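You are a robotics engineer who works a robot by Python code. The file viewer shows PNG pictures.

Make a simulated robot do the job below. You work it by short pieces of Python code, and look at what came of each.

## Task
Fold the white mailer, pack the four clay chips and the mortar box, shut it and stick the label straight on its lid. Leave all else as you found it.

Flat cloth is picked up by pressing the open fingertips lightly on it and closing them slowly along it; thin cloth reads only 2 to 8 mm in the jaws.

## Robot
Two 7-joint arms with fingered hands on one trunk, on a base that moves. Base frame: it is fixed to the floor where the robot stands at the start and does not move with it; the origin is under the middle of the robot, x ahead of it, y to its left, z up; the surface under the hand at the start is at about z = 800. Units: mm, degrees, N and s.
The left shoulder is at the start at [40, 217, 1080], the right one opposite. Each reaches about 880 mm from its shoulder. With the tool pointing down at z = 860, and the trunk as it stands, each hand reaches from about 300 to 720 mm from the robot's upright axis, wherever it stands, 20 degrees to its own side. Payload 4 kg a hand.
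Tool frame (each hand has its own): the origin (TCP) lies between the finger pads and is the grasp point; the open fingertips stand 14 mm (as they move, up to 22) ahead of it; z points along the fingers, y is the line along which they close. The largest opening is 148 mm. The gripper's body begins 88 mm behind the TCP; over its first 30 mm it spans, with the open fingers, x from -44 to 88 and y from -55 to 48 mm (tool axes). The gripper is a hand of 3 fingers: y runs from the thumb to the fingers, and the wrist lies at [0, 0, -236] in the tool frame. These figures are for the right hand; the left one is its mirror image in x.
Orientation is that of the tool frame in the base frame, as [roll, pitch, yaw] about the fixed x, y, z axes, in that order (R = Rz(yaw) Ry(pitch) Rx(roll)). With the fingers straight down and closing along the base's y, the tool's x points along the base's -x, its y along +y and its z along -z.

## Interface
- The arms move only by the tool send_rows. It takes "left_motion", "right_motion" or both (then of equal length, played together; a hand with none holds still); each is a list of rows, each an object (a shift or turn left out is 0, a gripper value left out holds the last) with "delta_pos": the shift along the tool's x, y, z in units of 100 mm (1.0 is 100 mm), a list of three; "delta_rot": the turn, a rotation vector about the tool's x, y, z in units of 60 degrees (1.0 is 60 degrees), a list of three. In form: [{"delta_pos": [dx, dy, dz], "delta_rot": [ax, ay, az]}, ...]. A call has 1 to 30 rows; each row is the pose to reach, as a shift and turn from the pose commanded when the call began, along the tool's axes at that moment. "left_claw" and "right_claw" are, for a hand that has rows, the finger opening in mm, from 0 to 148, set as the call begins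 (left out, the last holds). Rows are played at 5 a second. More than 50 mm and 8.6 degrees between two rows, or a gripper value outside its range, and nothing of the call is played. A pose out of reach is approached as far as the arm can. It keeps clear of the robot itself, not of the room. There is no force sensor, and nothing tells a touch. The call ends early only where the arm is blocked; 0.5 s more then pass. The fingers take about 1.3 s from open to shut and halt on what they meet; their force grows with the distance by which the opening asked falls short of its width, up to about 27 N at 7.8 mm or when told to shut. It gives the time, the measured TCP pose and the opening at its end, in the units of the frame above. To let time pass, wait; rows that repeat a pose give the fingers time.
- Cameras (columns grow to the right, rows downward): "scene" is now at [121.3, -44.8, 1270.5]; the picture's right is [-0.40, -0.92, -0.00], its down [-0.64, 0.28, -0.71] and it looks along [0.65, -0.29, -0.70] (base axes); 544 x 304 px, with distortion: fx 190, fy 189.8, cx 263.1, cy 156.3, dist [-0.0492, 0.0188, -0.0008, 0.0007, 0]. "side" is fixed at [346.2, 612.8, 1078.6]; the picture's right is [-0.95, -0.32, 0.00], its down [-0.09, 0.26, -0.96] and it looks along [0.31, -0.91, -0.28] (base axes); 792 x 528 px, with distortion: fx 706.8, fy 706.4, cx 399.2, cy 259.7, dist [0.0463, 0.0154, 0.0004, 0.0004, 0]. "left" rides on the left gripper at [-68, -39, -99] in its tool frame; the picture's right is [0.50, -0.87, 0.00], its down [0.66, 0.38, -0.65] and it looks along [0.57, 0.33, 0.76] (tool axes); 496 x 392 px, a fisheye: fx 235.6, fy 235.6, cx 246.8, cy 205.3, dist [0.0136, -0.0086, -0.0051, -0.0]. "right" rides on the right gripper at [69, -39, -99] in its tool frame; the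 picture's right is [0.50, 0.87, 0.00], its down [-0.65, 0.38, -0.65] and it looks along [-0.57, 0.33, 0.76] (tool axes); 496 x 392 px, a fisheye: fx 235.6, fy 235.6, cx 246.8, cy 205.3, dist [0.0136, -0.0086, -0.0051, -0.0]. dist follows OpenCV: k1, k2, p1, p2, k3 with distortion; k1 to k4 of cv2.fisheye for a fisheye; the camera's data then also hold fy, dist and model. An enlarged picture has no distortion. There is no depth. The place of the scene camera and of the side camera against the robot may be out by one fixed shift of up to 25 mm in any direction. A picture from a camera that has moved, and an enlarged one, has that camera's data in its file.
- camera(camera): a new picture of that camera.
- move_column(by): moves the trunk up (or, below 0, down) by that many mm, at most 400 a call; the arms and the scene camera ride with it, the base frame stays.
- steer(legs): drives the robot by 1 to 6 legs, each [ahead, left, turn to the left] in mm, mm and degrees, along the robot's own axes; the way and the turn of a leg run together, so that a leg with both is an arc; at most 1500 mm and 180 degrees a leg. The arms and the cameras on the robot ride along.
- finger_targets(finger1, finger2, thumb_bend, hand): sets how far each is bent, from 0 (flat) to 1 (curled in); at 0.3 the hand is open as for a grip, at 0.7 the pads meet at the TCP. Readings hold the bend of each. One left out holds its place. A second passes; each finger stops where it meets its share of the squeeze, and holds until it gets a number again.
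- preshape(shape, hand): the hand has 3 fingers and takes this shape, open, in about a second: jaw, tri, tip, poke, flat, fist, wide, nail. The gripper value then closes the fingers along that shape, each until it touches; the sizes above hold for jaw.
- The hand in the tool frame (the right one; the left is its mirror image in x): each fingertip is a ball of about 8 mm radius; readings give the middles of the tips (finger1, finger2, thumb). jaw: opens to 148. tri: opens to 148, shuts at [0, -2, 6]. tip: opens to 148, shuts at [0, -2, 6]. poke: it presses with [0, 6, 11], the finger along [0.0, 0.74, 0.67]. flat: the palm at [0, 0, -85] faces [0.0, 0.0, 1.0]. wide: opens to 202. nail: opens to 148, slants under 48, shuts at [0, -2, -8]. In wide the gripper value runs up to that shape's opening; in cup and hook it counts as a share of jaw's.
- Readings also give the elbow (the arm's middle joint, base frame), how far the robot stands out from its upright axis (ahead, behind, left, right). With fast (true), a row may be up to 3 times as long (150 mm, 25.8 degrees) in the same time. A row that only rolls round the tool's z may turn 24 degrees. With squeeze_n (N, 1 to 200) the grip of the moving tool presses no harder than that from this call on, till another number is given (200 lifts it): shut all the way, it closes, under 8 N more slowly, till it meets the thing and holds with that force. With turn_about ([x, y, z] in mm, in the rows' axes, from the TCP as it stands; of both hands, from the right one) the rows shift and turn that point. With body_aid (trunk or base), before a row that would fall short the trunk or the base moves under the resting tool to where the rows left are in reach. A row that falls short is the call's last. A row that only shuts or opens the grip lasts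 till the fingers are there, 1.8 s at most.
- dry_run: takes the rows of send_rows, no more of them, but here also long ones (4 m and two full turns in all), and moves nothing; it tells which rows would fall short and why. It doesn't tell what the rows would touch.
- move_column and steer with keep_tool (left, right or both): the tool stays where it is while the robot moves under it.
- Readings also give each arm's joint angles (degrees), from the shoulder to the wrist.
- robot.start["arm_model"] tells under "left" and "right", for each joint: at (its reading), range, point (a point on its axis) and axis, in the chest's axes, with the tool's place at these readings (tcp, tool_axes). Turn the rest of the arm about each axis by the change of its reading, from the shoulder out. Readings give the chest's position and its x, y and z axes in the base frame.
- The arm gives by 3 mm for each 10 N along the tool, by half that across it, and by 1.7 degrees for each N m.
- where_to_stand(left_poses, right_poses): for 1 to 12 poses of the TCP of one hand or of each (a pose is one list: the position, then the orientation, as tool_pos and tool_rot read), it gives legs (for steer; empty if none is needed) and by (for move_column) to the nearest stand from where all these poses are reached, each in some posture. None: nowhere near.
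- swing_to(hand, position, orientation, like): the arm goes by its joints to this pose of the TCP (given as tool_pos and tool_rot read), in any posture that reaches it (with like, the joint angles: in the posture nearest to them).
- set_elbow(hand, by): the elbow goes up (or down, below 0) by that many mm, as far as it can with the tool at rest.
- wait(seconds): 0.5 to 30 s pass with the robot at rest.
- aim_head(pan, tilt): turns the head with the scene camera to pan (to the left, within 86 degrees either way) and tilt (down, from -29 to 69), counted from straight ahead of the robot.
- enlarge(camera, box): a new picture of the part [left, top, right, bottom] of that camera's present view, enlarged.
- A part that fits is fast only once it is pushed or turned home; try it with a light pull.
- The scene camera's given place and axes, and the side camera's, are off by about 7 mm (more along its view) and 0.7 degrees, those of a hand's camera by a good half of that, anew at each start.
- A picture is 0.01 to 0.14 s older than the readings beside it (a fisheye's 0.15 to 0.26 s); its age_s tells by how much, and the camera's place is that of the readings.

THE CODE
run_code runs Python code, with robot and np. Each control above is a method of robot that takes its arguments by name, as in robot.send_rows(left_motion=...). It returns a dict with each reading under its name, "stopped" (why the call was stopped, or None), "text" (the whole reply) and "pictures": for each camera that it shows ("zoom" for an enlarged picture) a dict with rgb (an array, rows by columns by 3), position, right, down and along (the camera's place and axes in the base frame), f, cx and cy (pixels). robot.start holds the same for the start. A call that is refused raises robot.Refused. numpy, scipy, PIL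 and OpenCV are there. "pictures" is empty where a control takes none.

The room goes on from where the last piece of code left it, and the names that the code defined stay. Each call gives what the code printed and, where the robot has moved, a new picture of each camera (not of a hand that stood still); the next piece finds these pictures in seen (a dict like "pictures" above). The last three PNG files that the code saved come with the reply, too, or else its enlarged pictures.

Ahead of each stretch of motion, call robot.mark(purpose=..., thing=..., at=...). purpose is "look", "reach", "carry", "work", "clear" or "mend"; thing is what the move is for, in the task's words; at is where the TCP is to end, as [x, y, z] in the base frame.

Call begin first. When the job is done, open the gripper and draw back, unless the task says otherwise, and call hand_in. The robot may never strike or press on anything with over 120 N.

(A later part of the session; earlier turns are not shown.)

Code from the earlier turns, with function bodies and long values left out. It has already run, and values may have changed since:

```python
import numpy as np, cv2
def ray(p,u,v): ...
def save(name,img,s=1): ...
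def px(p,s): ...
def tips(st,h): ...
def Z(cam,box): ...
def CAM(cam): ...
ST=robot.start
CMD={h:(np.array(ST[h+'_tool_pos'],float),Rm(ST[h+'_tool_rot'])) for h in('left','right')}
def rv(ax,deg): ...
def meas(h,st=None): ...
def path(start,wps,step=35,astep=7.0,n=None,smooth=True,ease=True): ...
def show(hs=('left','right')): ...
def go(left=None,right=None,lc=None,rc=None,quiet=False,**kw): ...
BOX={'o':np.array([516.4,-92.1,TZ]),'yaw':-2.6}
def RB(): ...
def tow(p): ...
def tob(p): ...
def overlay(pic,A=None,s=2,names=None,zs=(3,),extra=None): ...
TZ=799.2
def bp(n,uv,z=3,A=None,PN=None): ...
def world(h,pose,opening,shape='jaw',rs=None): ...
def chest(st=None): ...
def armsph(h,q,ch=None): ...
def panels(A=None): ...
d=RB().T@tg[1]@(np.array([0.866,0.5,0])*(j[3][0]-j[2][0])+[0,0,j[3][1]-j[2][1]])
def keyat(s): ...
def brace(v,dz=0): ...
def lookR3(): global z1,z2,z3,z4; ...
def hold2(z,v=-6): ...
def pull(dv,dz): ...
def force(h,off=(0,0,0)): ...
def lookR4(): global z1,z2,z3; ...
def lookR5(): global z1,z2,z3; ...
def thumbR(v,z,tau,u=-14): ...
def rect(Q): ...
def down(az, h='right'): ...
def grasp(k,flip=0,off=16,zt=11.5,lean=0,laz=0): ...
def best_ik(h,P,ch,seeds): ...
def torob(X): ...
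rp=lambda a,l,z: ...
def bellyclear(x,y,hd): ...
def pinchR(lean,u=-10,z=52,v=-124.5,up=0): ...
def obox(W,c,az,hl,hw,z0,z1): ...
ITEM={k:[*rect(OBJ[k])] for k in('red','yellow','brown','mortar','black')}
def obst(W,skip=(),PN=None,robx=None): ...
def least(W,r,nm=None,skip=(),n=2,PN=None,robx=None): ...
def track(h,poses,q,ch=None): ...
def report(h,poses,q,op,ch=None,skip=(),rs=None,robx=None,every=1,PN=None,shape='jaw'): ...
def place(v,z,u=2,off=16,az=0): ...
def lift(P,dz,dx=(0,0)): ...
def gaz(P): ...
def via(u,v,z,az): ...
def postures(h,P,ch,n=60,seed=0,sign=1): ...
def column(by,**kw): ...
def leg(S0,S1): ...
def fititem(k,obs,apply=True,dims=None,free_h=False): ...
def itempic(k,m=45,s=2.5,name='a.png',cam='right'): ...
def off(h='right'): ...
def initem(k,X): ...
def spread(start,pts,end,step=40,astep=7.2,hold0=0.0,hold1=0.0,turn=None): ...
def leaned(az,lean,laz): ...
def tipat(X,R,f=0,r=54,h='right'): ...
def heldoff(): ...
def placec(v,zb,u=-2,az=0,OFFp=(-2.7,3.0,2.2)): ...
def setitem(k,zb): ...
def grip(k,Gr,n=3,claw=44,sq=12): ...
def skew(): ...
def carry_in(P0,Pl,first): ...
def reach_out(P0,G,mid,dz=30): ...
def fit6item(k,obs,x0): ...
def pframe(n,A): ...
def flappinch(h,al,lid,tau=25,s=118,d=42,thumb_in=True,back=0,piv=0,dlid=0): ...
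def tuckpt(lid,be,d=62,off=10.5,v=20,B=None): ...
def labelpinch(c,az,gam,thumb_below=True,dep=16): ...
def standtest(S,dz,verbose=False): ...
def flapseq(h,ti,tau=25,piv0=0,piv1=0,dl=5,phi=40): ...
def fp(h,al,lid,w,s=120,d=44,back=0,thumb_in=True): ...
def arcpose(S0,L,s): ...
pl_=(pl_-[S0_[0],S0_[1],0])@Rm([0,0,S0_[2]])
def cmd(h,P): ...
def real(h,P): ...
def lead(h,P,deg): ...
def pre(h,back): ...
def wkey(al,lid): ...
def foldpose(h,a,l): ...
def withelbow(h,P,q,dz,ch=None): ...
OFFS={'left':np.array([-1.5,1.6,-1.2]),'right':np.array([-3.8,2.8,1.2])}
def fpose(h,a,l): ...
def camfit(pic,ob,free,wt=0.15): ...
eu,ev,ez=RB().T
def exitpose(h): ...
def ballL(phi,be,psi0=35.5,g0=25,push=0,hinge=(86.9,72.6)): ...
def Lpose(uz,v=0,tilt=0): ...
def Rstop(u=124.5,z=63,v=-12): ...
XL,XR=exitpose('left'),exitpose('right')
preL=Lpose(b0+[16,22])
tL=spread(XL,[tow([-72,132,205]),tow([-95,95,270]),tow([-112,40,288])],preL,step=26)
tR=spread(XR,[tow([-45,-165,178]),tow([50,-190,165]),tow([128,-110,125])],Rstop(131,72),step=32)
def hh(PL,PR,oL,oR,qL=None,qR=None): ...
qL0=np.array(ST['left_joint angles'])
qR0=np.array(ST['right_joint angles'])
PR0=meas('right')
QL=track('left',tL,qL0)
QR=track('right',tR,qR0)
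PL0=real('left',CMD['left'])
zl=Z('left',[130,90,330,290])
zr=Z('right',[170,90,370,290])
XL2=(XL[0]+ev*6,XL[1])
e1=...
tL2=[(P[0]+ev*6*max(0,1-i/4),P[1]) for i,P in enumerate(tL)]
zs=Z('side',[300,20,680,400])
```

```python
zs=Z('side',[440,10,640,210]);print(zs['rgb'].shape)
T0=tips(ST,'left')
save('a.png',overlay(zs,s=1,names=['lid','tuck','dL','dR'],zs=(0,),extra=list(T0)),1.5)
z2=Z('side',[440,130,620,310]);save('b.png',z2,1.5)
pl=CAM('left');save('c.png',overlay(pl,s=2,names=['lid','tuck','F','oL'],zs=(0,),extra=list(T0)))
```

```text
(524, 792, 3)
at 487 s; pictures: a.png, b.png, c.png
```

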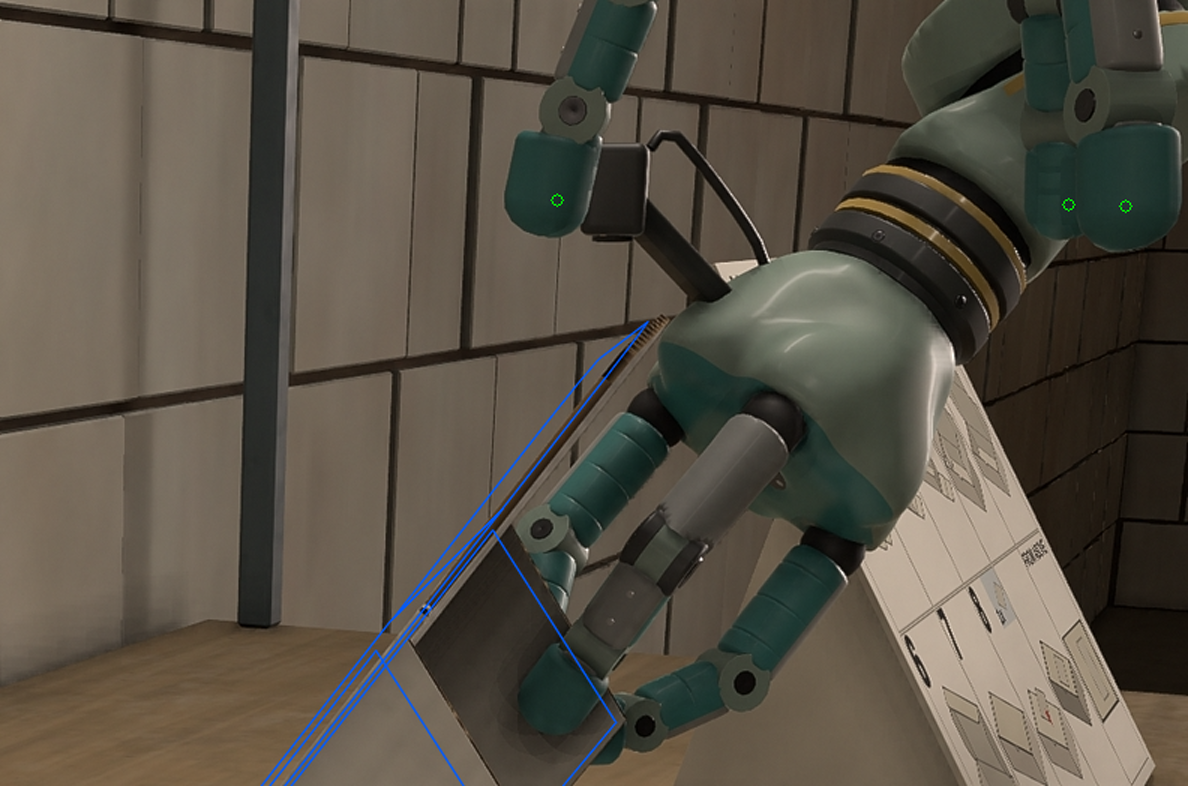

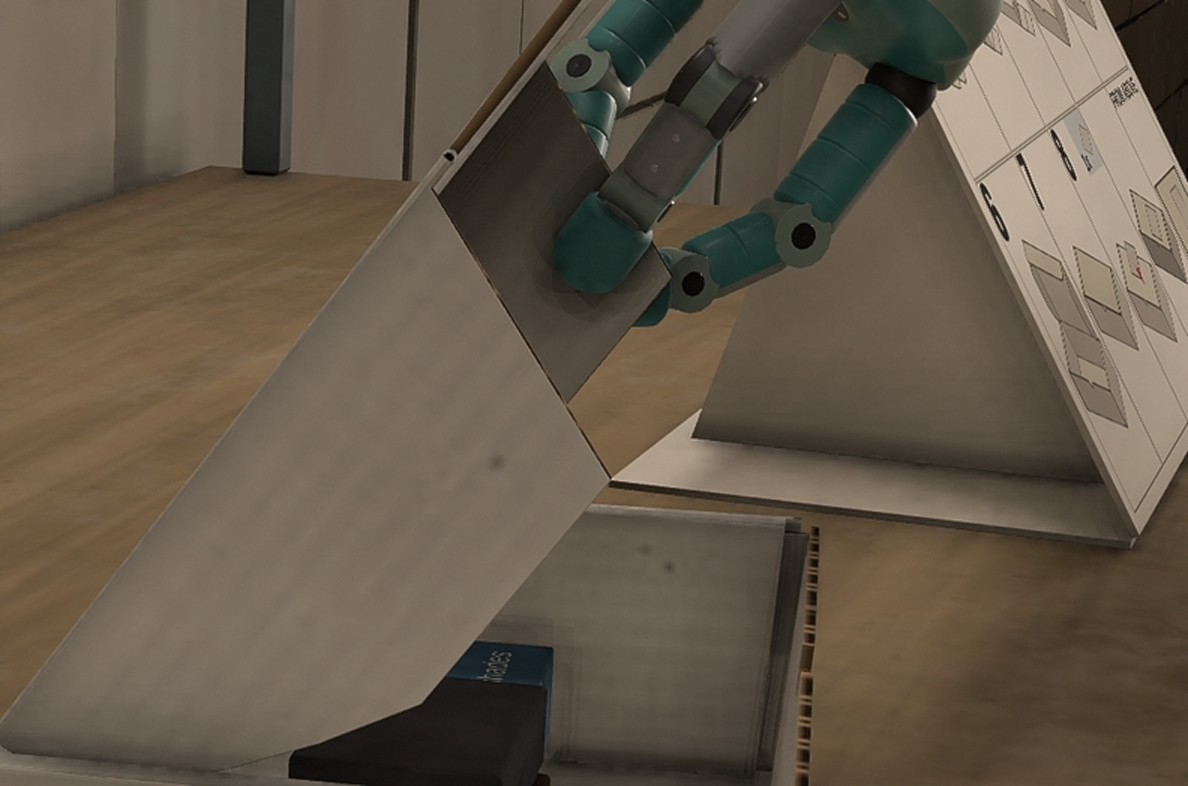

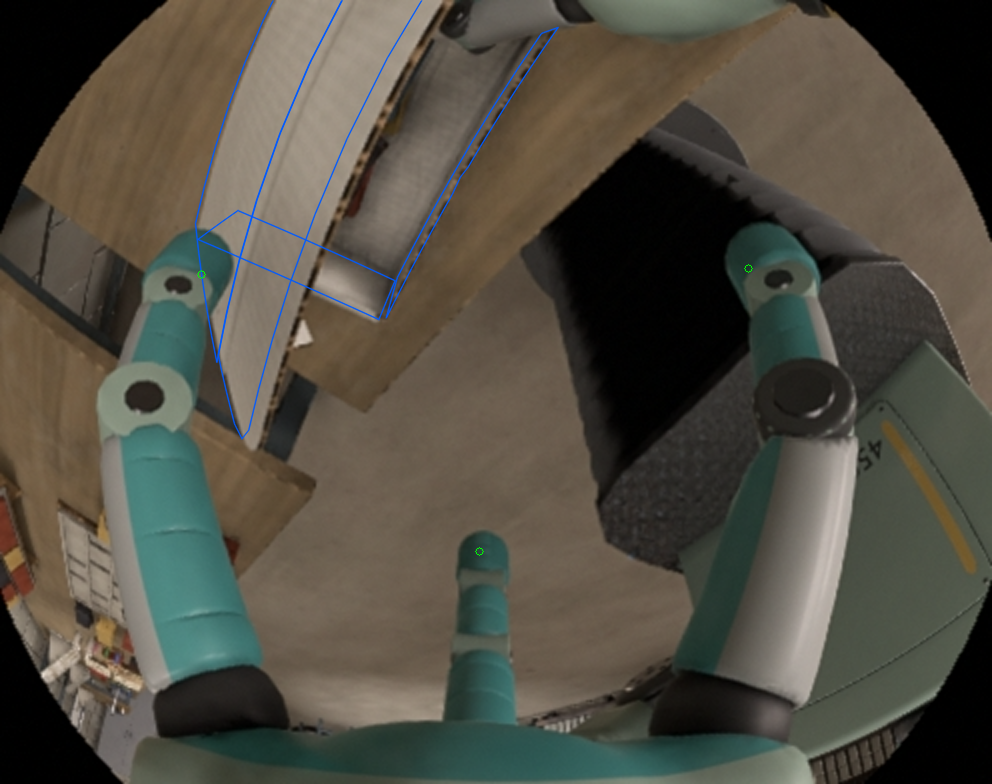

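```python
zs=Z('side',[530,60,610,140]);save('a.png',overlay(zs,s=1,names=['tuck'],zs=(0,),extra=[tow(bp('tuck',(377,v),0)) for v in (-90,0,90)]),1.5)
zl=Z('left',[110,0,270,230]);save('b.png',overlay(zl,s=1,names=['tuck'],zs=(0,),extra=[tow(bp('tuck',(377,v),0)) for v in (-30,0,30,90)]),2)
print(zl['rgb'].shape, [bp('tuck',(377,0),z).round(1) for z in (0,3)])
```

```text
(496, 496, 3) [array([-43. ,   0. , 257.4]), array([-45.5,   0. , 255.6])]
at 487 s; pictures: a.png, b.png
```

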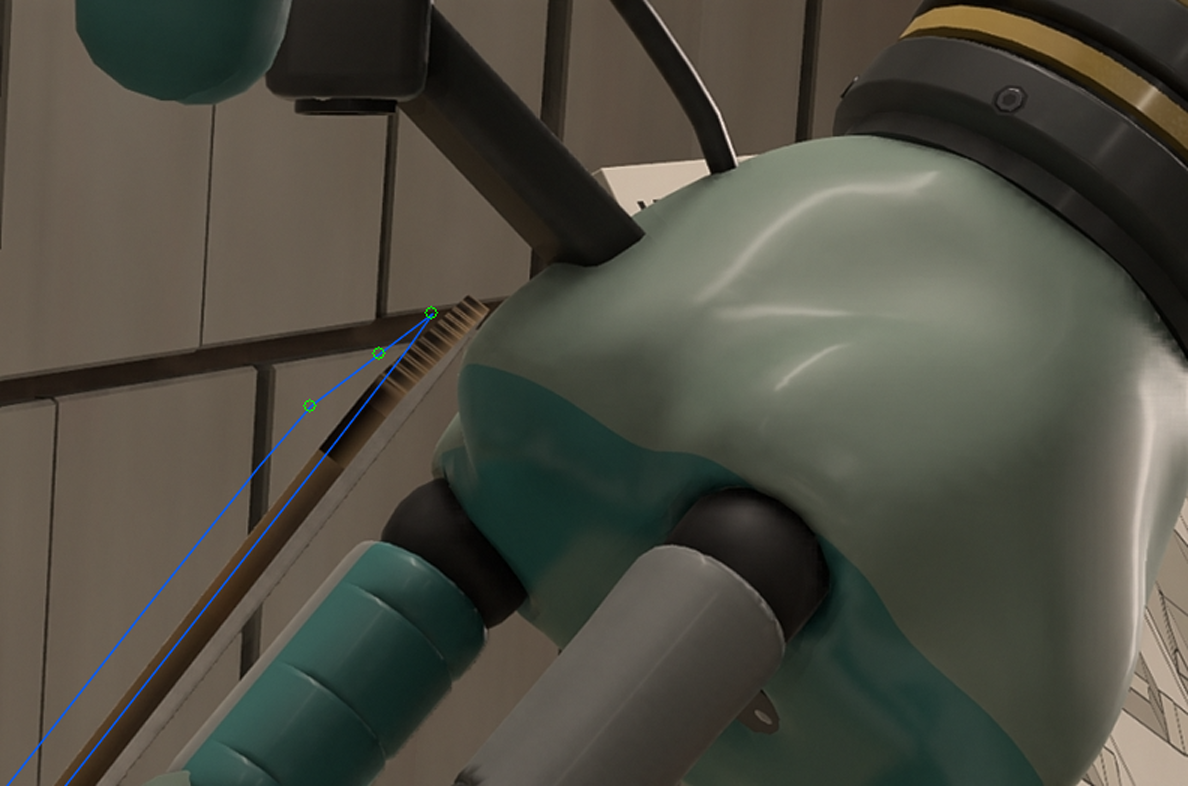

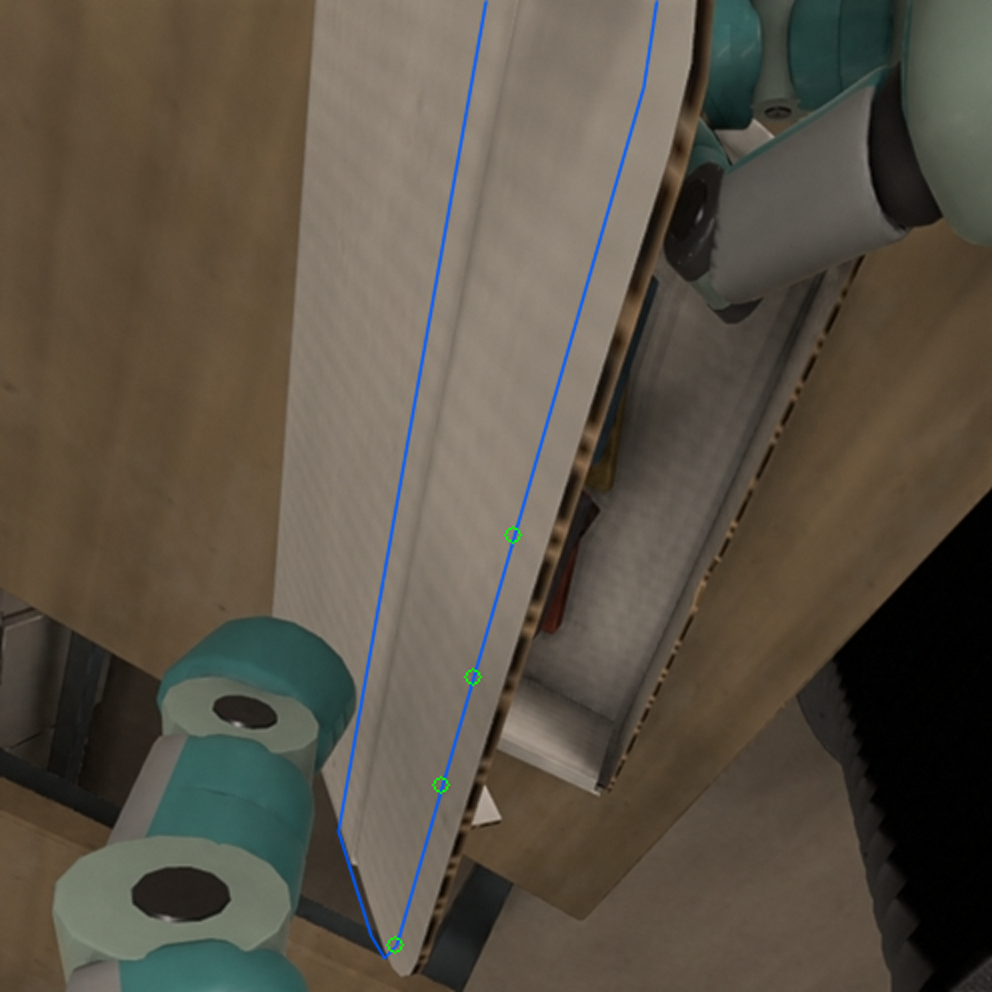

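```python
HG=(85.5,73.8);PH0=36.2
def Rstop2(u=124.5,z=58,v=-12,lean=12):
    R=rv(eu,lean)@down(BOX['yaw']-60);return (tow([u,v,z])-R@np.array([0,0,6.]),R)
S=Rstop2();W,r,nm=world('right',S,76);print([(n,tob(w).round(1)) for w,n in zip(W,nm) if n.startswith('tip') or n=='wrist'])
PR0=real('right',CMD['right'])
XR2=(PR0[0]-eu*27+ez*22-ev*6,rv(ev,4)@PR0[1])
eR=[(PR0[0]-ev*2,PR0[1]),(PR0[0]-ev*5+(-eu*27+ez*22)*0.15,rv(ev,0.6)@PR0[1]),(PR0[0]-ev*6+(-eu*27+ez*22)*0.5,rv(ev,2)@PR0[1]),XR2]
qR0=np.array(ST['right_joint angles']);qL0=np.array(ST['left_joint angles'])
PN=panels({'lid':41,'dR':88})
q1=report('right',eR,qR0,52,chest(),PN=PN)
S1=Rstop2(u=129,z=60)
tR2=spread(XR2,[tow([-45,-175,178]),tow([40,-198,165]),tow([125,-130,122]),tow([136,-45,80])],S1,step=42)
q2=report('right',tR2,q1,76,chest(),PN=PN)
keys=[(PH0,0),(42,6),(48,12),(51,36),(54,60),(57,82),(60,104),(64,104),(68,104)]
LP=[Lpose(ballL(a,b,PH0,25,0,HG)) for a,b in keys];QL=track('left',LP,qL0)
for k,P,(q,e) in zip(keys,LP,QL):
    W,r,nm=world('left',P,148);print(k,ballL(*k,PH0,25,0,HG).round(1),q.round(),round(e),hh(P,S1,148,76,q,q2),'|',least(W,r,nm,('tuck',),3,PN=panels({'lid':k[0]+4.5,'tuck':k[1]})))
print([hh(LP[0],P,148,76,QL[0][0],q) for P,(q,e) in zip(tR2,track('right',tR2,q1))])
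```

```text
[('tip0', array([170.5, -12. ,  58. ])), ('tip1', array([101.5, -51. ,  49.7])), ('tip2', array([101.5,  27. ,  66.3])), ('wrist', array([124.5, -61.5, 290.8]))]
0 [ 467 -217  944] [ 109   49 -111  138 -143   63   -6] e0 elb z 1185 | dR:tip0=6 lid:f0_2=15 | arm tuck=107
1 [ 464 -220  948] [ 110   50 -111  138 -141   63   -6] e0 elb z 1187 | dR:tip0=9 lid:tip0=18 | arm tuck=112
2 [ 454 -222  955] [ 112   50 -111  139 -137   64   -7] e0 elb z 1194 | dR:tip0=10 lid:f0_2=21 | arm tuck=121
3 [ 441 -223  966] [ 114   51 -110  140 -132   65   -8] e0 elb z 1204 | dR:tip0=10 lid:f0_2=24 | arm card=133
0 [ 442 -242  971] [ 116   54 -111  138 -125   63  -17] e0 elb z 1206 | tuck:f2_1=30 dR:tip2=34 | arm card=140
1 [ 444 -260  975] [ 118   57 -111  136 -118   63  -27] e0 elb z 1205 | dR:tip2=29 tuck:f2_1=29 | arm card=145
2 [ 449 -275  977] [ 119   58 -112  133 -111   63  -36] e0 elb z 1205 | dR:tip2=29 tuck:f2_1=30 | arm card=146
3 [ 461 -285  976] [ 119   58 -112  128 -106   64  -46] e0 elb z 1205 | dR:tip2=25 tuck:f2_1=29 | arm card=137
4 [ 501 -294  971] [ 117   55 -113  118 -100   64  -58] e0 elb z 1203 | dR:f2_2=22 lid:f2_2=22 | arm card=116
5 [ 543 -297  963] [ 114   50 -112  106  -95   66  -70] e0 elb z 1201 | dR:f2_2=32 lid:f2_2=32 | arm card=101
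6 [ 579 -279  950] [ 110   43 -112   95  -91   67  -78] e0 elb z 1197 | lid:tip2=34 dR:tip2=35 | arm card=88
7 [ 609 -246  933] [ 107   35 -111   84  -89   69  -84] e0 elb z 1189 | dR:tip2=41 lid:tip2=41 | arm card=85
8 [ 619 -215  916] [ 104   29 -111   78  -87   71  -87] e0 elb z 1181 | oR:tip1=29 B:tip1=30 | arm card=81
9 [ 622 -180  899] [ 102   23 -111   73  -87   72  -89] e0 elb z 1172 | B:f1_2=10 dR:tip1=11 | arm card=90
10 [ 623 -150  884] [ 100   17 -111   67  -86   74  -92] e0 elb z 1162 | B:f1_2=8 lid:f1_2=8 | arm tuck=93
11 [ 623 -131  876] [  99   13 -112   62  -85   77  -96] e0 elb z 1156 | B:f1_2=8 lid:f1_2=8 | arm tuck=85
12 [ 619 -117  869] [  98   10 -112   58  -85   79  -99] e0 elb z 1151 | B:f1_2=6 lid:f1_2=6 | arm tuck=77
13 [ 615 -107  865] [  98    7 -113   55  -85   81 -102] e0 elb z 1148 | B:f1_1=3 lid:f1_1=3 | arm tuck=72
(36.2, 0) [-42.1 266.7] [121.  14. -89. 107. -94. 109. -61.] 0 cam-arm 64 | lid:tip0=67 dL:tip0=131 dR:tip0=131
(42, 6) [-65.1 247.4] [119.  14. -87. 113. -95. 107. -54.] 0 cam-arm 60 | lid:tip0=66 belly:tip1=122 dL:tip0=130
(48, 12) [-85.5 224.3] [116.  13. -86. 118. -96. 104. -47.] 0 cam-arm 62 | lid:tip0=64 belly:tip1=91 dL:tip0=129
(51, 36) [-100.4  188.6] [112.  12. -88. 124. -99. 101. -40.] 0 cam-arm 71 | belly:tip1=54 lid:tip0=59 F:tip0=107
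(54, 60) [-101.   153.8] [ 109.   12.  -90.  126. -103.   99.  -36.] 0 cam-arm 82 | belly:tip1=30 lid:f0_2=53 F:tip0=73
(57, 82) [-91.7 126.8] [ 106.   12.  -94.  126. -107.   97.  -36.] 0 cam-arm 93 | belly:tip1=26 lid:f0_2=43 F:tip0=45
(60, 104) [-76.6 108.4] [ 104.   12.  -96.  124. -109.   95.  -38.] 0 cam-arm 100 | F:tip0=28 lid:f0_1=28 belly:tip1=36
(64, 104) [-78.5  97.7] [ 103.   12.  -97.  124. -110.   95.  -37.] 0 cam-arm 107 | F:tip0=17 lid:f0_1=25 belly:tip1=33
(68, 104) [-79.7  87. ] [ 102.   12.  -98.  125. -112.   94.  -36.] 0 arm-arm 110 | F:tip0=8 lid:f0_1=22 belly:f1_2=31
['tip2-palm 68', 'cam-cam 82', 'cam-cam 93', 'cam-cam 106', 'cam-wrist 127', 'cam-wrist 139', 'cam-wrist 142', 'cam-arm 142', 'cam-arm 135', 'cam-arm 122', 'cam-arm 110', 'cam-arm 97', 'cam-arm 79', 'cam-arm 64']
at 487 s; pictures: none, as the robot has not moved
```

```python
print({k:(tob([*c,TZ])[:2].round(),round(a,1),l,w) for k,(c,a,l,w) in ITEM.items()})
W,r,nm=world('right',S1,76);d=obst(W,PN=PN)
print({f:round(min((np.minimum(d['B'],d['lid'])-r)[[f in n for n in nm]].min(),(np.minimum(d['B'],d['lid'])-r)[[n=='tip'+f[1] for n in nm]].min()),1) for f in ('f1','f2')})
OFFS['left']=np.array([-1.4,2.0,-1.6])
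C0=Lpose(ballL(PH0,0,PH0,25,0,HG))
pl_=path(real('left',CMD['left']),[(C0[0]+eu*5+ez*7,C0[1]),C0],step=12)
robot.mark(purpose='reach',thing='tuck flap of the mailer lid',at=C0[0].round().tolist())
go(left=[cmd('left',P) for P in pl_])
zs=Z('side',[500,40,640,160]);save('a.png',overlay(zs,s=1,names=['x'],extra=list(tips(ST,'left'))+[tow([*ballL(PH0,0,PH0,25,0,HG)[:1],0,ballL(PH0,0,PH0,25,0,HG)[1]])]),1.3)
```

```text
Traceback (most recent call last):
  File "code353", line 1, in <module>
    print({k:(tob([*c,TZ])[:2].round(),round(a,1),l,w) for k,(c,a,l,w) in ITEM.items()})
              ~~~^^^^^^^^^
  File "code12", line 66, in tob
    def tob(p): return (np.array(p,float)-BOX['o'])@RB()
                        ~~~~~~~~~~~~~~~~~^~~~~~~~~
ValueError: operands could not be broadcast together with shapes (4,) (3,)
at 487 s; pictures: none, as the robot has not moved
```

```python
print({k:(tob([c[0],c[1],TZ])[:2].round(),round(a,1),l,w) for k,(c,a,l,w) in ITEM.items()})
W,r,nm=world('right',S1,76);d=obst(W,PN=PN);dd=np.minimum(d['B'],d['lid'])-r
print({n:round(dd[np.array(nm)==n].min(),1) for n in sorted(set(nm)) if n[:2] in('f1','f2','ti')})
OFFS['left']=np.array([-1.4,2.0,-1.6])
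b0=ballL(PH0,0,PH0,25,0,HG);C0=Lpose(b0)
pl_=path(real('left',CMD['left']),[(C0[0]+eu*5+ez*7,C0[1]),C0],step=12)
robot.mark(purpose='reach',thing='tuck flap of the mailer lid',at=C0[0].round().tolist())
go(left=[cmd('left',P) for P in pl_])
zs=Z('side',[500,40,640,160]);save('a.png',overlay(zs,s=1,names=['x'],extra=list(tips(ST,'left'))+[tow([b0[0],0,b0[1]])]),1.3)
```

```text
{'red': (array([ 5., 44.]), 98.0, 69, 47), 'yellow': (array([  5., -29.]), 104.0, 69, 47), 'brown': (array([ 8., 35.]), 78.0, 69, 47), 'mortar': (array([  4., -43.]), np.float64(92.5), np.float64(68.94262297579714), np.float64(44.50645876935644)), 'black': (array([ 4., 38.]), np.float64(89.5), np.float64(67.76485325852684), np.float64(45.98615902436549))}
{'f1_0': np.float64(20.2), 'f1_1': np.float64(3.4), 'f1_2': np.float64(3.9), 'f2_0': np.float64(32.8), 'f2_1': np.float64(15.2), 'f2_2': np.float64(7.2), 'tip0': np.float64(78.9), 'tip1': np.float64(11.1), 'tip2': np.float64(9.8)}
t 488.5
left pos [ 358.3 -112.6 1073.6] err [-1.8 -0.5 -0.4] aerr 0.4 open 147.8 q [121.0, 14.0, -88.0, 107.8, -93.9, 108.9, -59.5] 
   tips(box) [[-45.1, -1.3, 269.1], [-168.7, 68.7, 268.8], [-168.3, -73.2, 268.5]]
at 488 s; pictures: scene, left, side, a.png
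```

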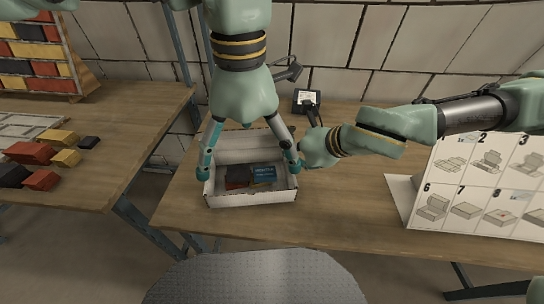

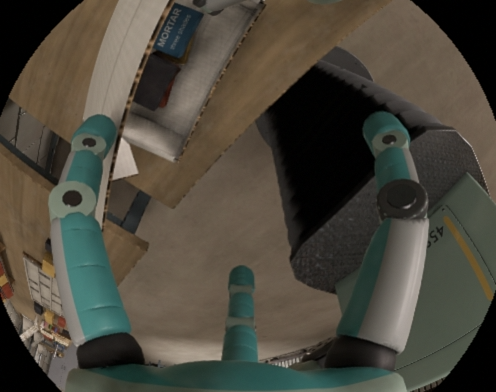

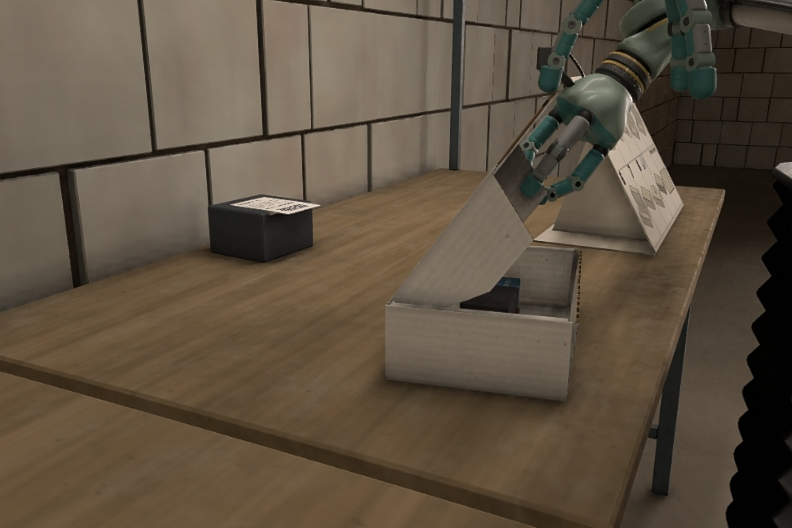

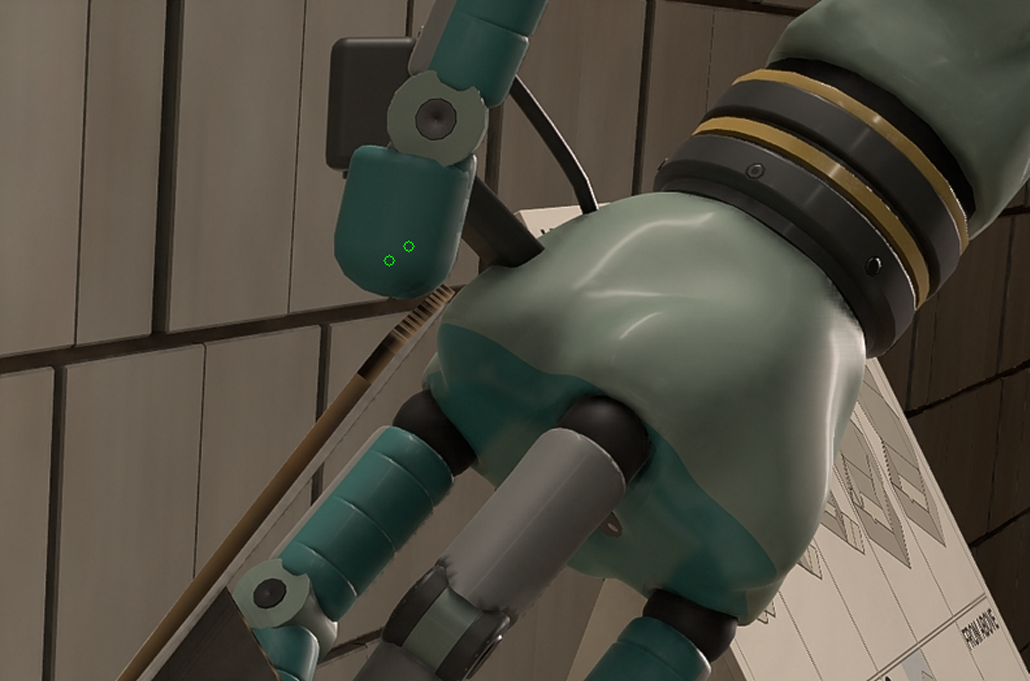

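```python
OFFS['left']=np.array([-2.2,0.5,1.5])   # includes the 2 mm by which the side camera shows the pad higher
OFFS['right']=np.array([-3.8,2.8,1.8])
eRc=[cmd('right',(P[0]+ez*0.6,P[1])) for P in eR]
robot.mark(purpose='clear',thing='right dust flap of the mailer',at=XR2[0].round().tolist())
go(left=[cmd('left',C0)],right=eRc,rc=52)
zs=Z('side',[350,60,630,410]);save('a.png',overlay(zs,s=1,names=['lid','tuck','oL'],zs=(0,),A={'lid':41}),1.5)
```

```text
t 490.4
left pos [ 359.8 -111.3 1071. ] err [-1.1 -0.7  0.1] aerr 0.4 open 147.9 q [120.7, 14.2, -88.2, 108.0, -94.1, 108.7, -59.5] 
   tips(box) [[-43.6, -0.1, 266.4], [-167.1, 69.9, 266.1], [-166.7, -72.0, 266.1]]
right pos [ 440.5 -223.7  966.1] err [-4.  2.  1.] aerr 0.4 open 52.8 q [114.1, 50.8, -109.3, 141.7, -133.6, 65.8, -7.3] 
   tips(box) [[-21.8, -134.8, 169.8], [-73.3, -128.4, 141.2], [-52.7, -85.2, 175.2]]
at 490 s; pictures: scene, right, side, a.png
```

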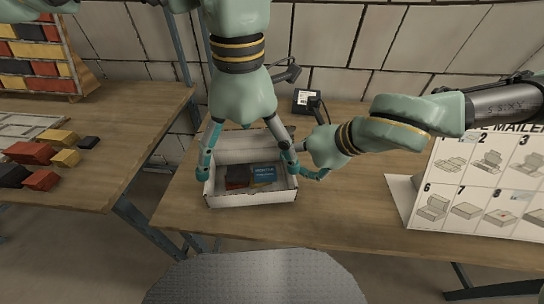

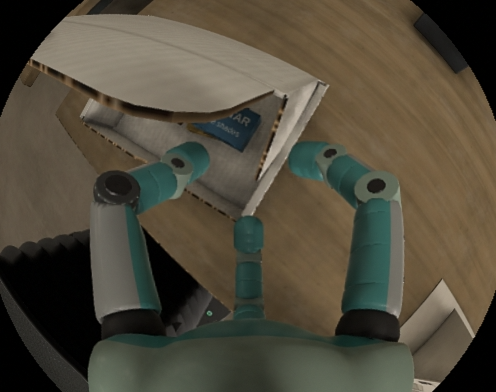

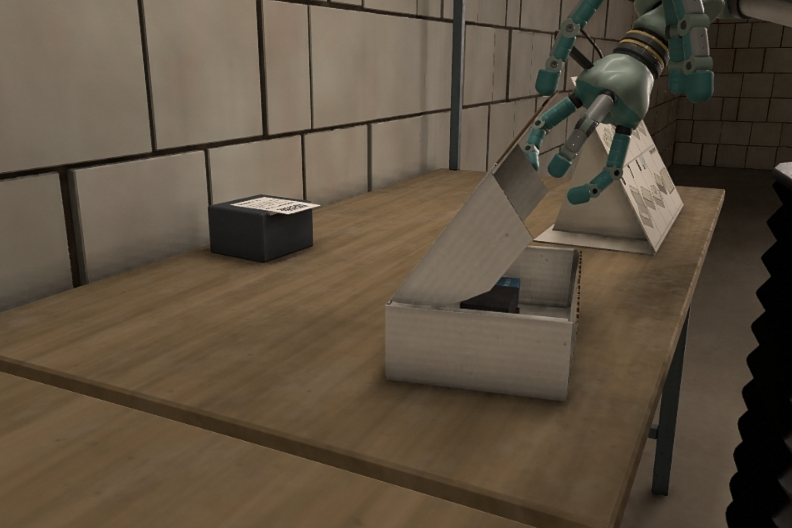

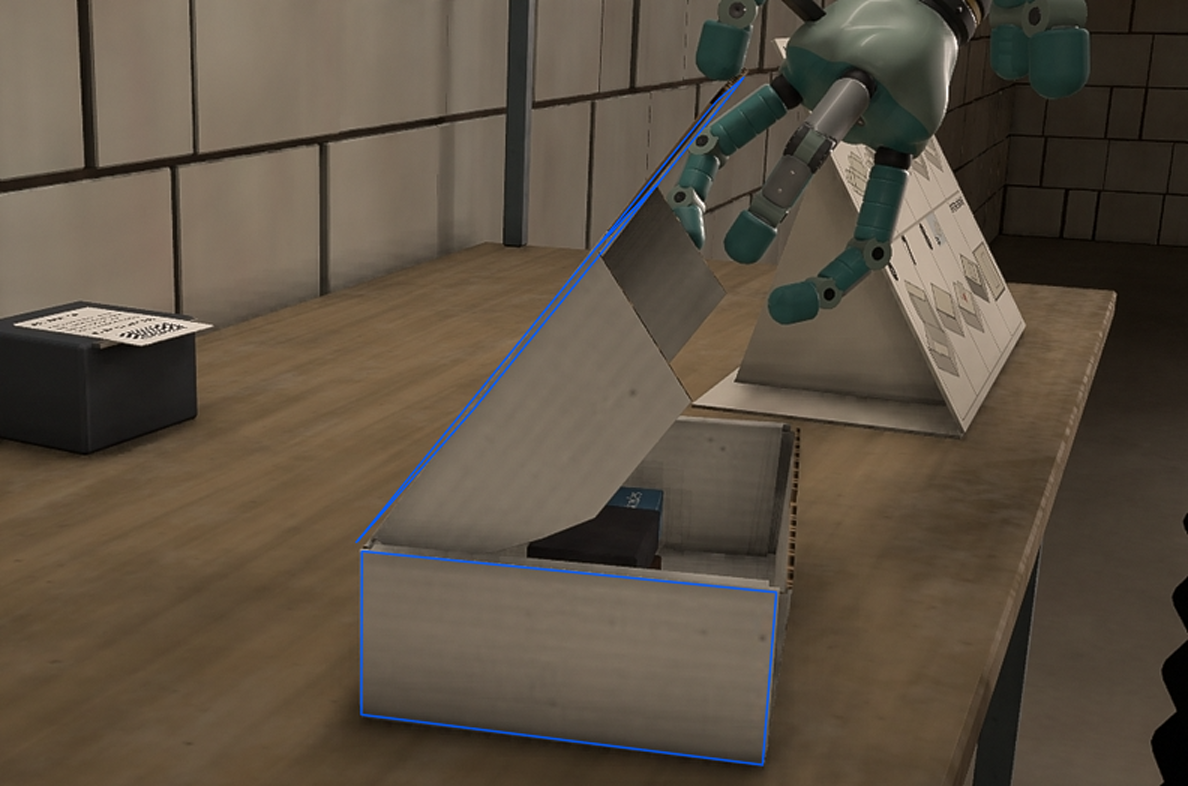

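```python
zr=Z('right',[240,60,350,170]);save('b.png',zr,1.5)
S1=Rstop2(u=127.5,z=60)
tR2=spread(XR2,[tow([-45,-175,178]),tow([40,-198,165]),tow([127,-132,122]),tow([139,-48,80])],S1,step=42)
qR=np.array(ST['right_joint angles']);report('right',tR2,qR,76,chest(),PN=PN,every=2)
robot.mark(purpose='reach',thing='back wall of the mailer',at=S1[0].round().tolist())
go(right=[cmd('right',P) for P in tR2],rc=76)
zs=Z('side',[300,60,640,410]);save('a.png',overlay(zs,s=1,names=['lid','tuck','oL'],zs=(0,),A={'lid':41}),1.5)
```

```text
0 [ 442 -242  971] [ 116   54 -110  139 -125   64  -18] e0 elb z 1204 | tuck:f2_1=30 dR:tip2=34 | arm card=139
2 [ 449 -275  977] [ 119   59 -111  133 -112   64  -37] e0 elb z 1203 | dR:tip2=29 tuck:f2_1=30 | arm card=145
4 [ 504 -294  971] [ 116   55 -112  117 -100   65  -59] e0 elb z 1202 | lid:f2_2=22 dR:f2_2=23 | arm card=114
6 [ 582 -278  949] [ 110   43 -111   94  -91   68  -78] e0 elb z 1195 | lid:tip2=35 dR:tip2=36 | arm card=86
8 [ 622 -213  914] [ 104   28 -111   77  -88   71  -88] e0 elb z 1178 | oR:tip1=28 B:tip1=29 | arm card=80
10 [ 627 -148  882] [ 100   16 -111   66  -86   74  -93] e0 elb z 1159 | B:f1_2=10 lid:f1_2=10 | arm tuck=93
12 [ 620 -117  869] [  98   10 -112   58  -85   79  -99] e0 elb z 1150 | B:f1_1=7 lid:f1_1=7 | arm tuck=77
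13 [ 613 -107  865] [  98    7 -113   56  -85   81 -102] e0 elb z 1148 | B:f1_1=2 lid:f1_1=2 | arm tuck=72
t 494.5
right pos [ 613.9 -106.9  866.8] err [-3.   3.3  3.5] aerr 0.5 open 75.9 q [100.0, 8.0, -114.9, 59.3, -82.3, 78.6, -99.9] 
   tips(box) [[174.3, -10.3, 61.4], [105.8, -50.6, 52.9], [104.8, 27.4, 70.0]]
at 495 s; pictures: scene, right, side, b.png, a.png
```

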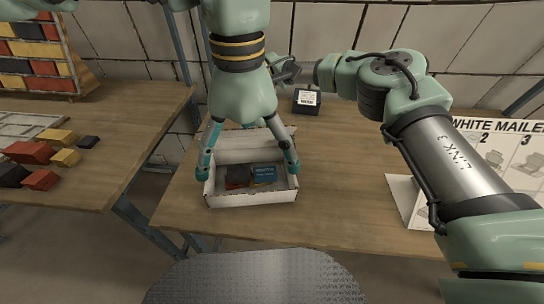

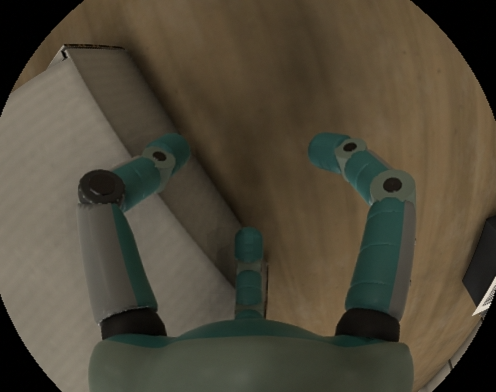

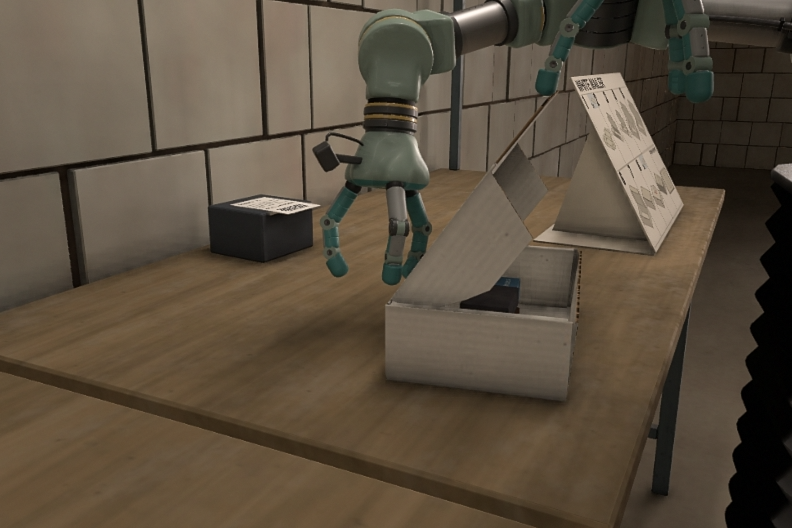

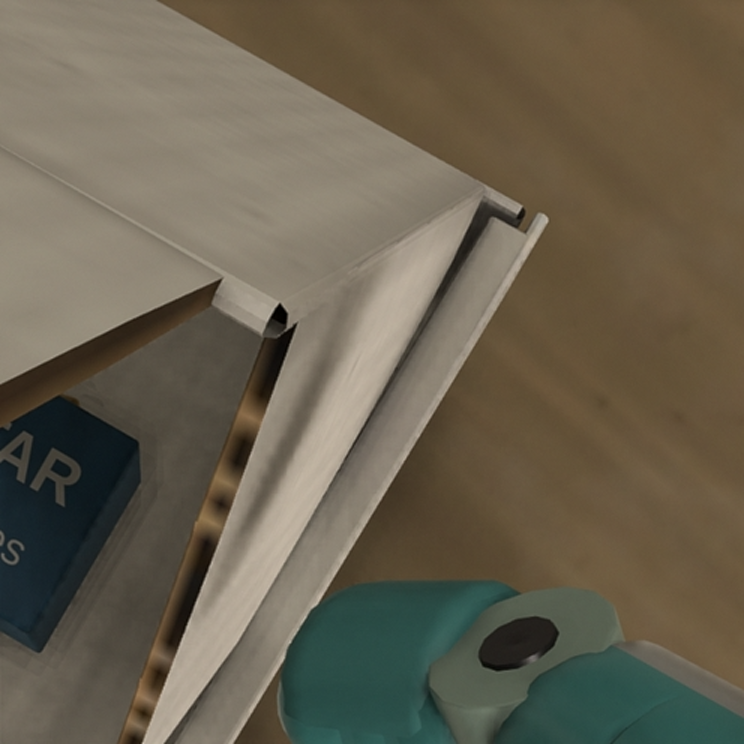

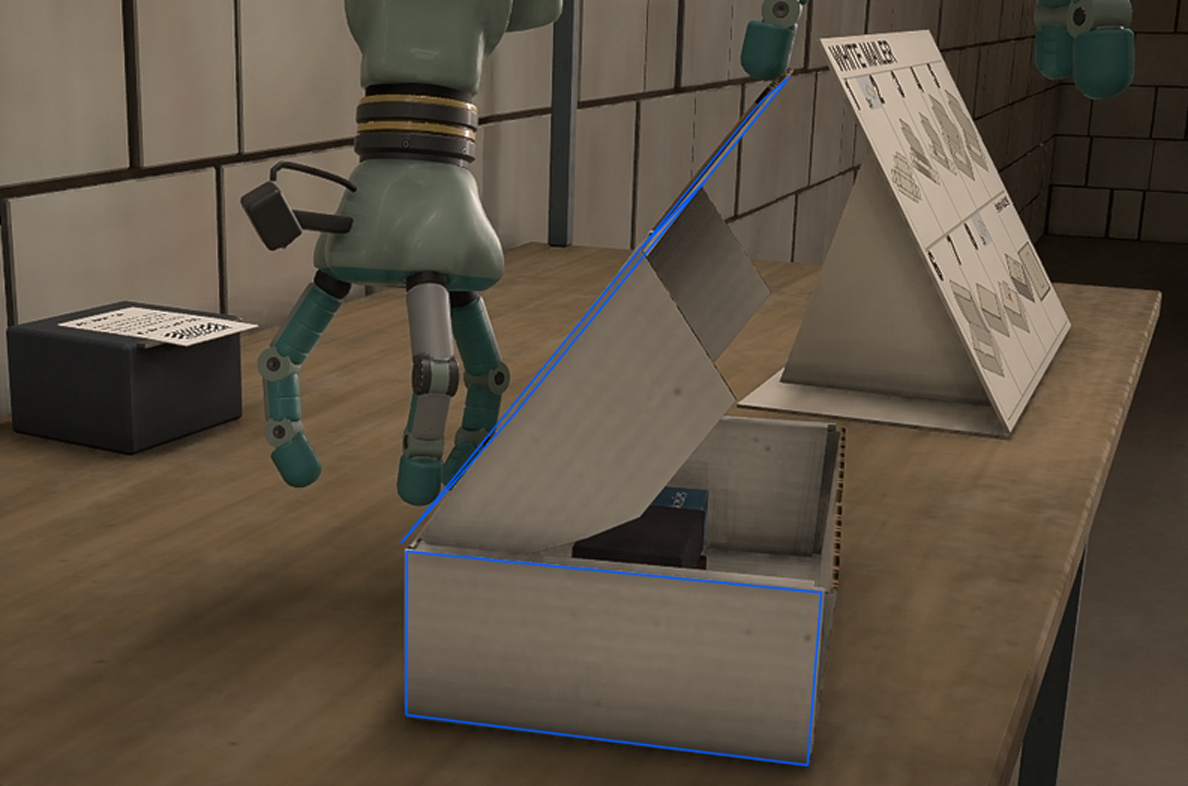

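```python
def Lrows(keys,step=11,**kw):
    K=np.array(keys,float);D=[]
    for a,b in zip(K[:-1],K[1:]): D+=[a+(b-a)*t for t in np.arange(1,21)/20]
    D=np.array([K[0]]+D);B=np.array([ballL(d[0],d[1],PH0,25,d[2] if len(d)>2 else 0,HG) for d in D]);s=np.r_[0,np.cumsum(np.linalg.norm(np.diff(B,axis=0),axis=1))]
    N=int(np.ceil(s[-1]/step));w=np.arange(1,N+1)/N;w=w-0.3*np.sin(2*np.pi*w)/(2*np.pi)
    return [Lpose((np.interp(x*s[-1],s,B[:,0]),np.interp(x*s[-1],s,B[:,1]))) for x in w]
L1=Lrows([(PH0,0,0),(40,7,0.5),(45,16,1),(49,36,1)])
Rb=(CMD['right'][0]-eu*3-ez*4,rv([0,0,1],3)@CMD['right'][1])
robot.mark(purpose='work',thing='tuck flap of the mailer lid',at=L1[-1][0].round().tolist())
go(left=[cmd('left',P) for P in L1],right=path(CMD['right'],[Rb],n=3))
print(ballL(49,36,PH0,25,1,HG))
zs=Z('side',[400,110,640,350]);save('a.png',overlay(zs,s=1,names=['lid','tuck','F'],zs=(0,),A={'lid':53.5,'tuck':36}),1.5)
```

```text
t 496.9
left pos [ 305.3 -113.1  995.9] err [-1.   1.  -2.4] aerr 0.6 open 147.3 q [113.3, 12.4, -87.3, 124.2, -98.7, 100.9, -38.9] 
   tips(box) [[-98.7, 0.6, 190.8], [-221.7, 71.5, 190.9], [-221.1, -70.5, 190.8]]
right pos [ 609.5 -107.2  863.3] err [-4.4  3.2  4. ] aerr 0.4 open 75.9 q [99.5, 8.0, -114.8, 59.2, -82.2, 78.9, -102.8] 
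   tips(box) [[169.7, -8.0, 57.8], [103.4, -51.7, 49.5], [98.4, 26.1, 66.5]]
[-96.8 194.1]
at 497 s; pictures: scene, right, left, side, a.png
```

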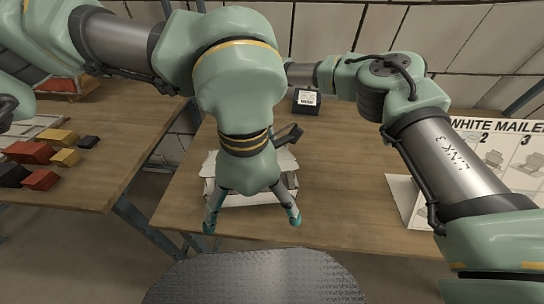

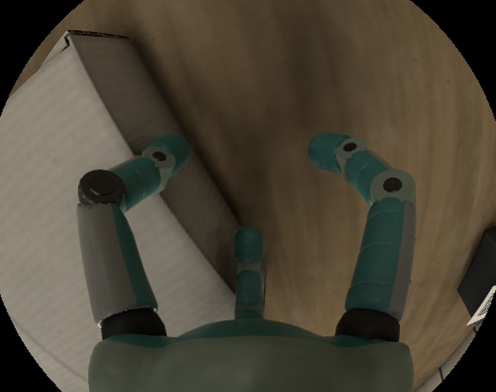

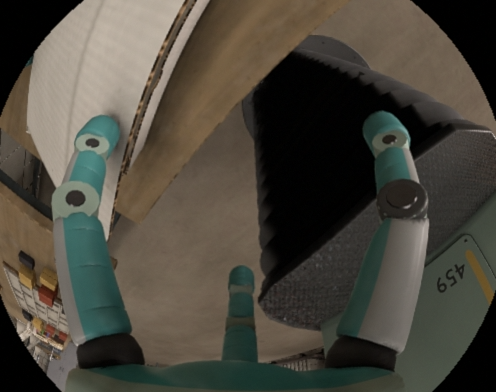

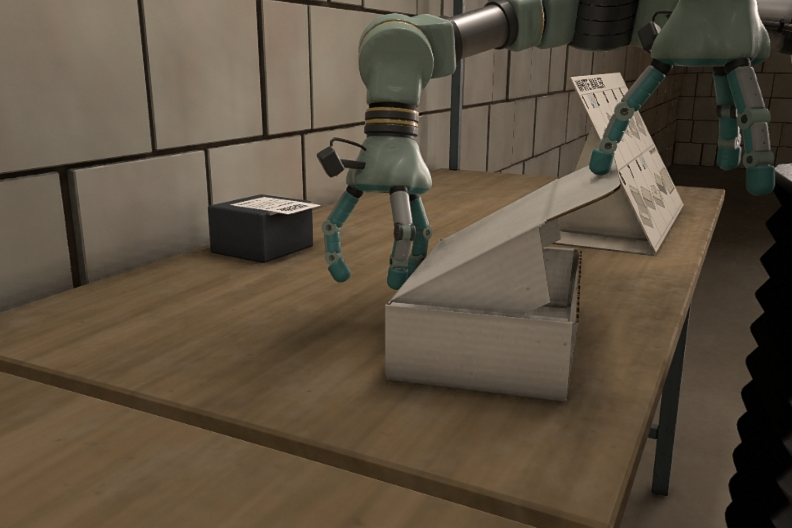

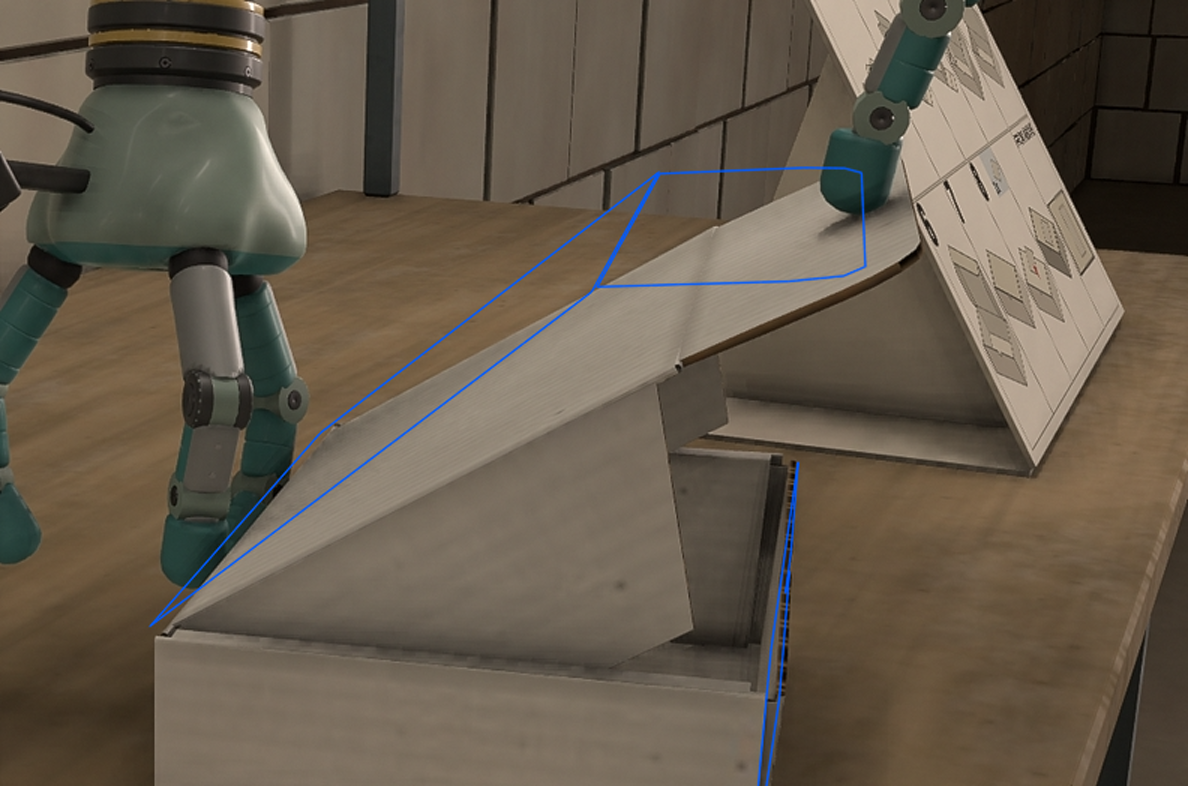

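```python
def onv(pic,s,p,v):
    o,d=ray(pic,*px(p,s));o=tob(o);d=d@RB();return (o+d*(v-o[1])/d[1])[[0,2]]
for n,p,v in (('hinge',(168,632),122),('lid front',(678,367),114),('far lid front',(719,228),-114),('tip',(919,243),90),('ball',(857,181),0),('pad bottom',(855,213),0)): print(n,onv(zs,1.5,p,v).round(1))
z2=Z('side',[540,130,640,230]);save('a.png',z2,1.5)
z3=Z('side',[375,270,445,330]);save('b.png',z3,1.2)
print(ST['left_fingertips'])
```

```text
hinge [80.4 75. ]
lid front [-54.8 158.8]
far lid front [-53.8 158.8]
tip [-112.8  190.4]
ball [-97.4 193.3]
pad bottom [-97.6 183.7]
[[-70.6, 40.3, 6.5], [71.4, 41.2, 5.4], [0.7, -81.9, 5.8]]
at 497 s; pictures: a.png, b.png
```

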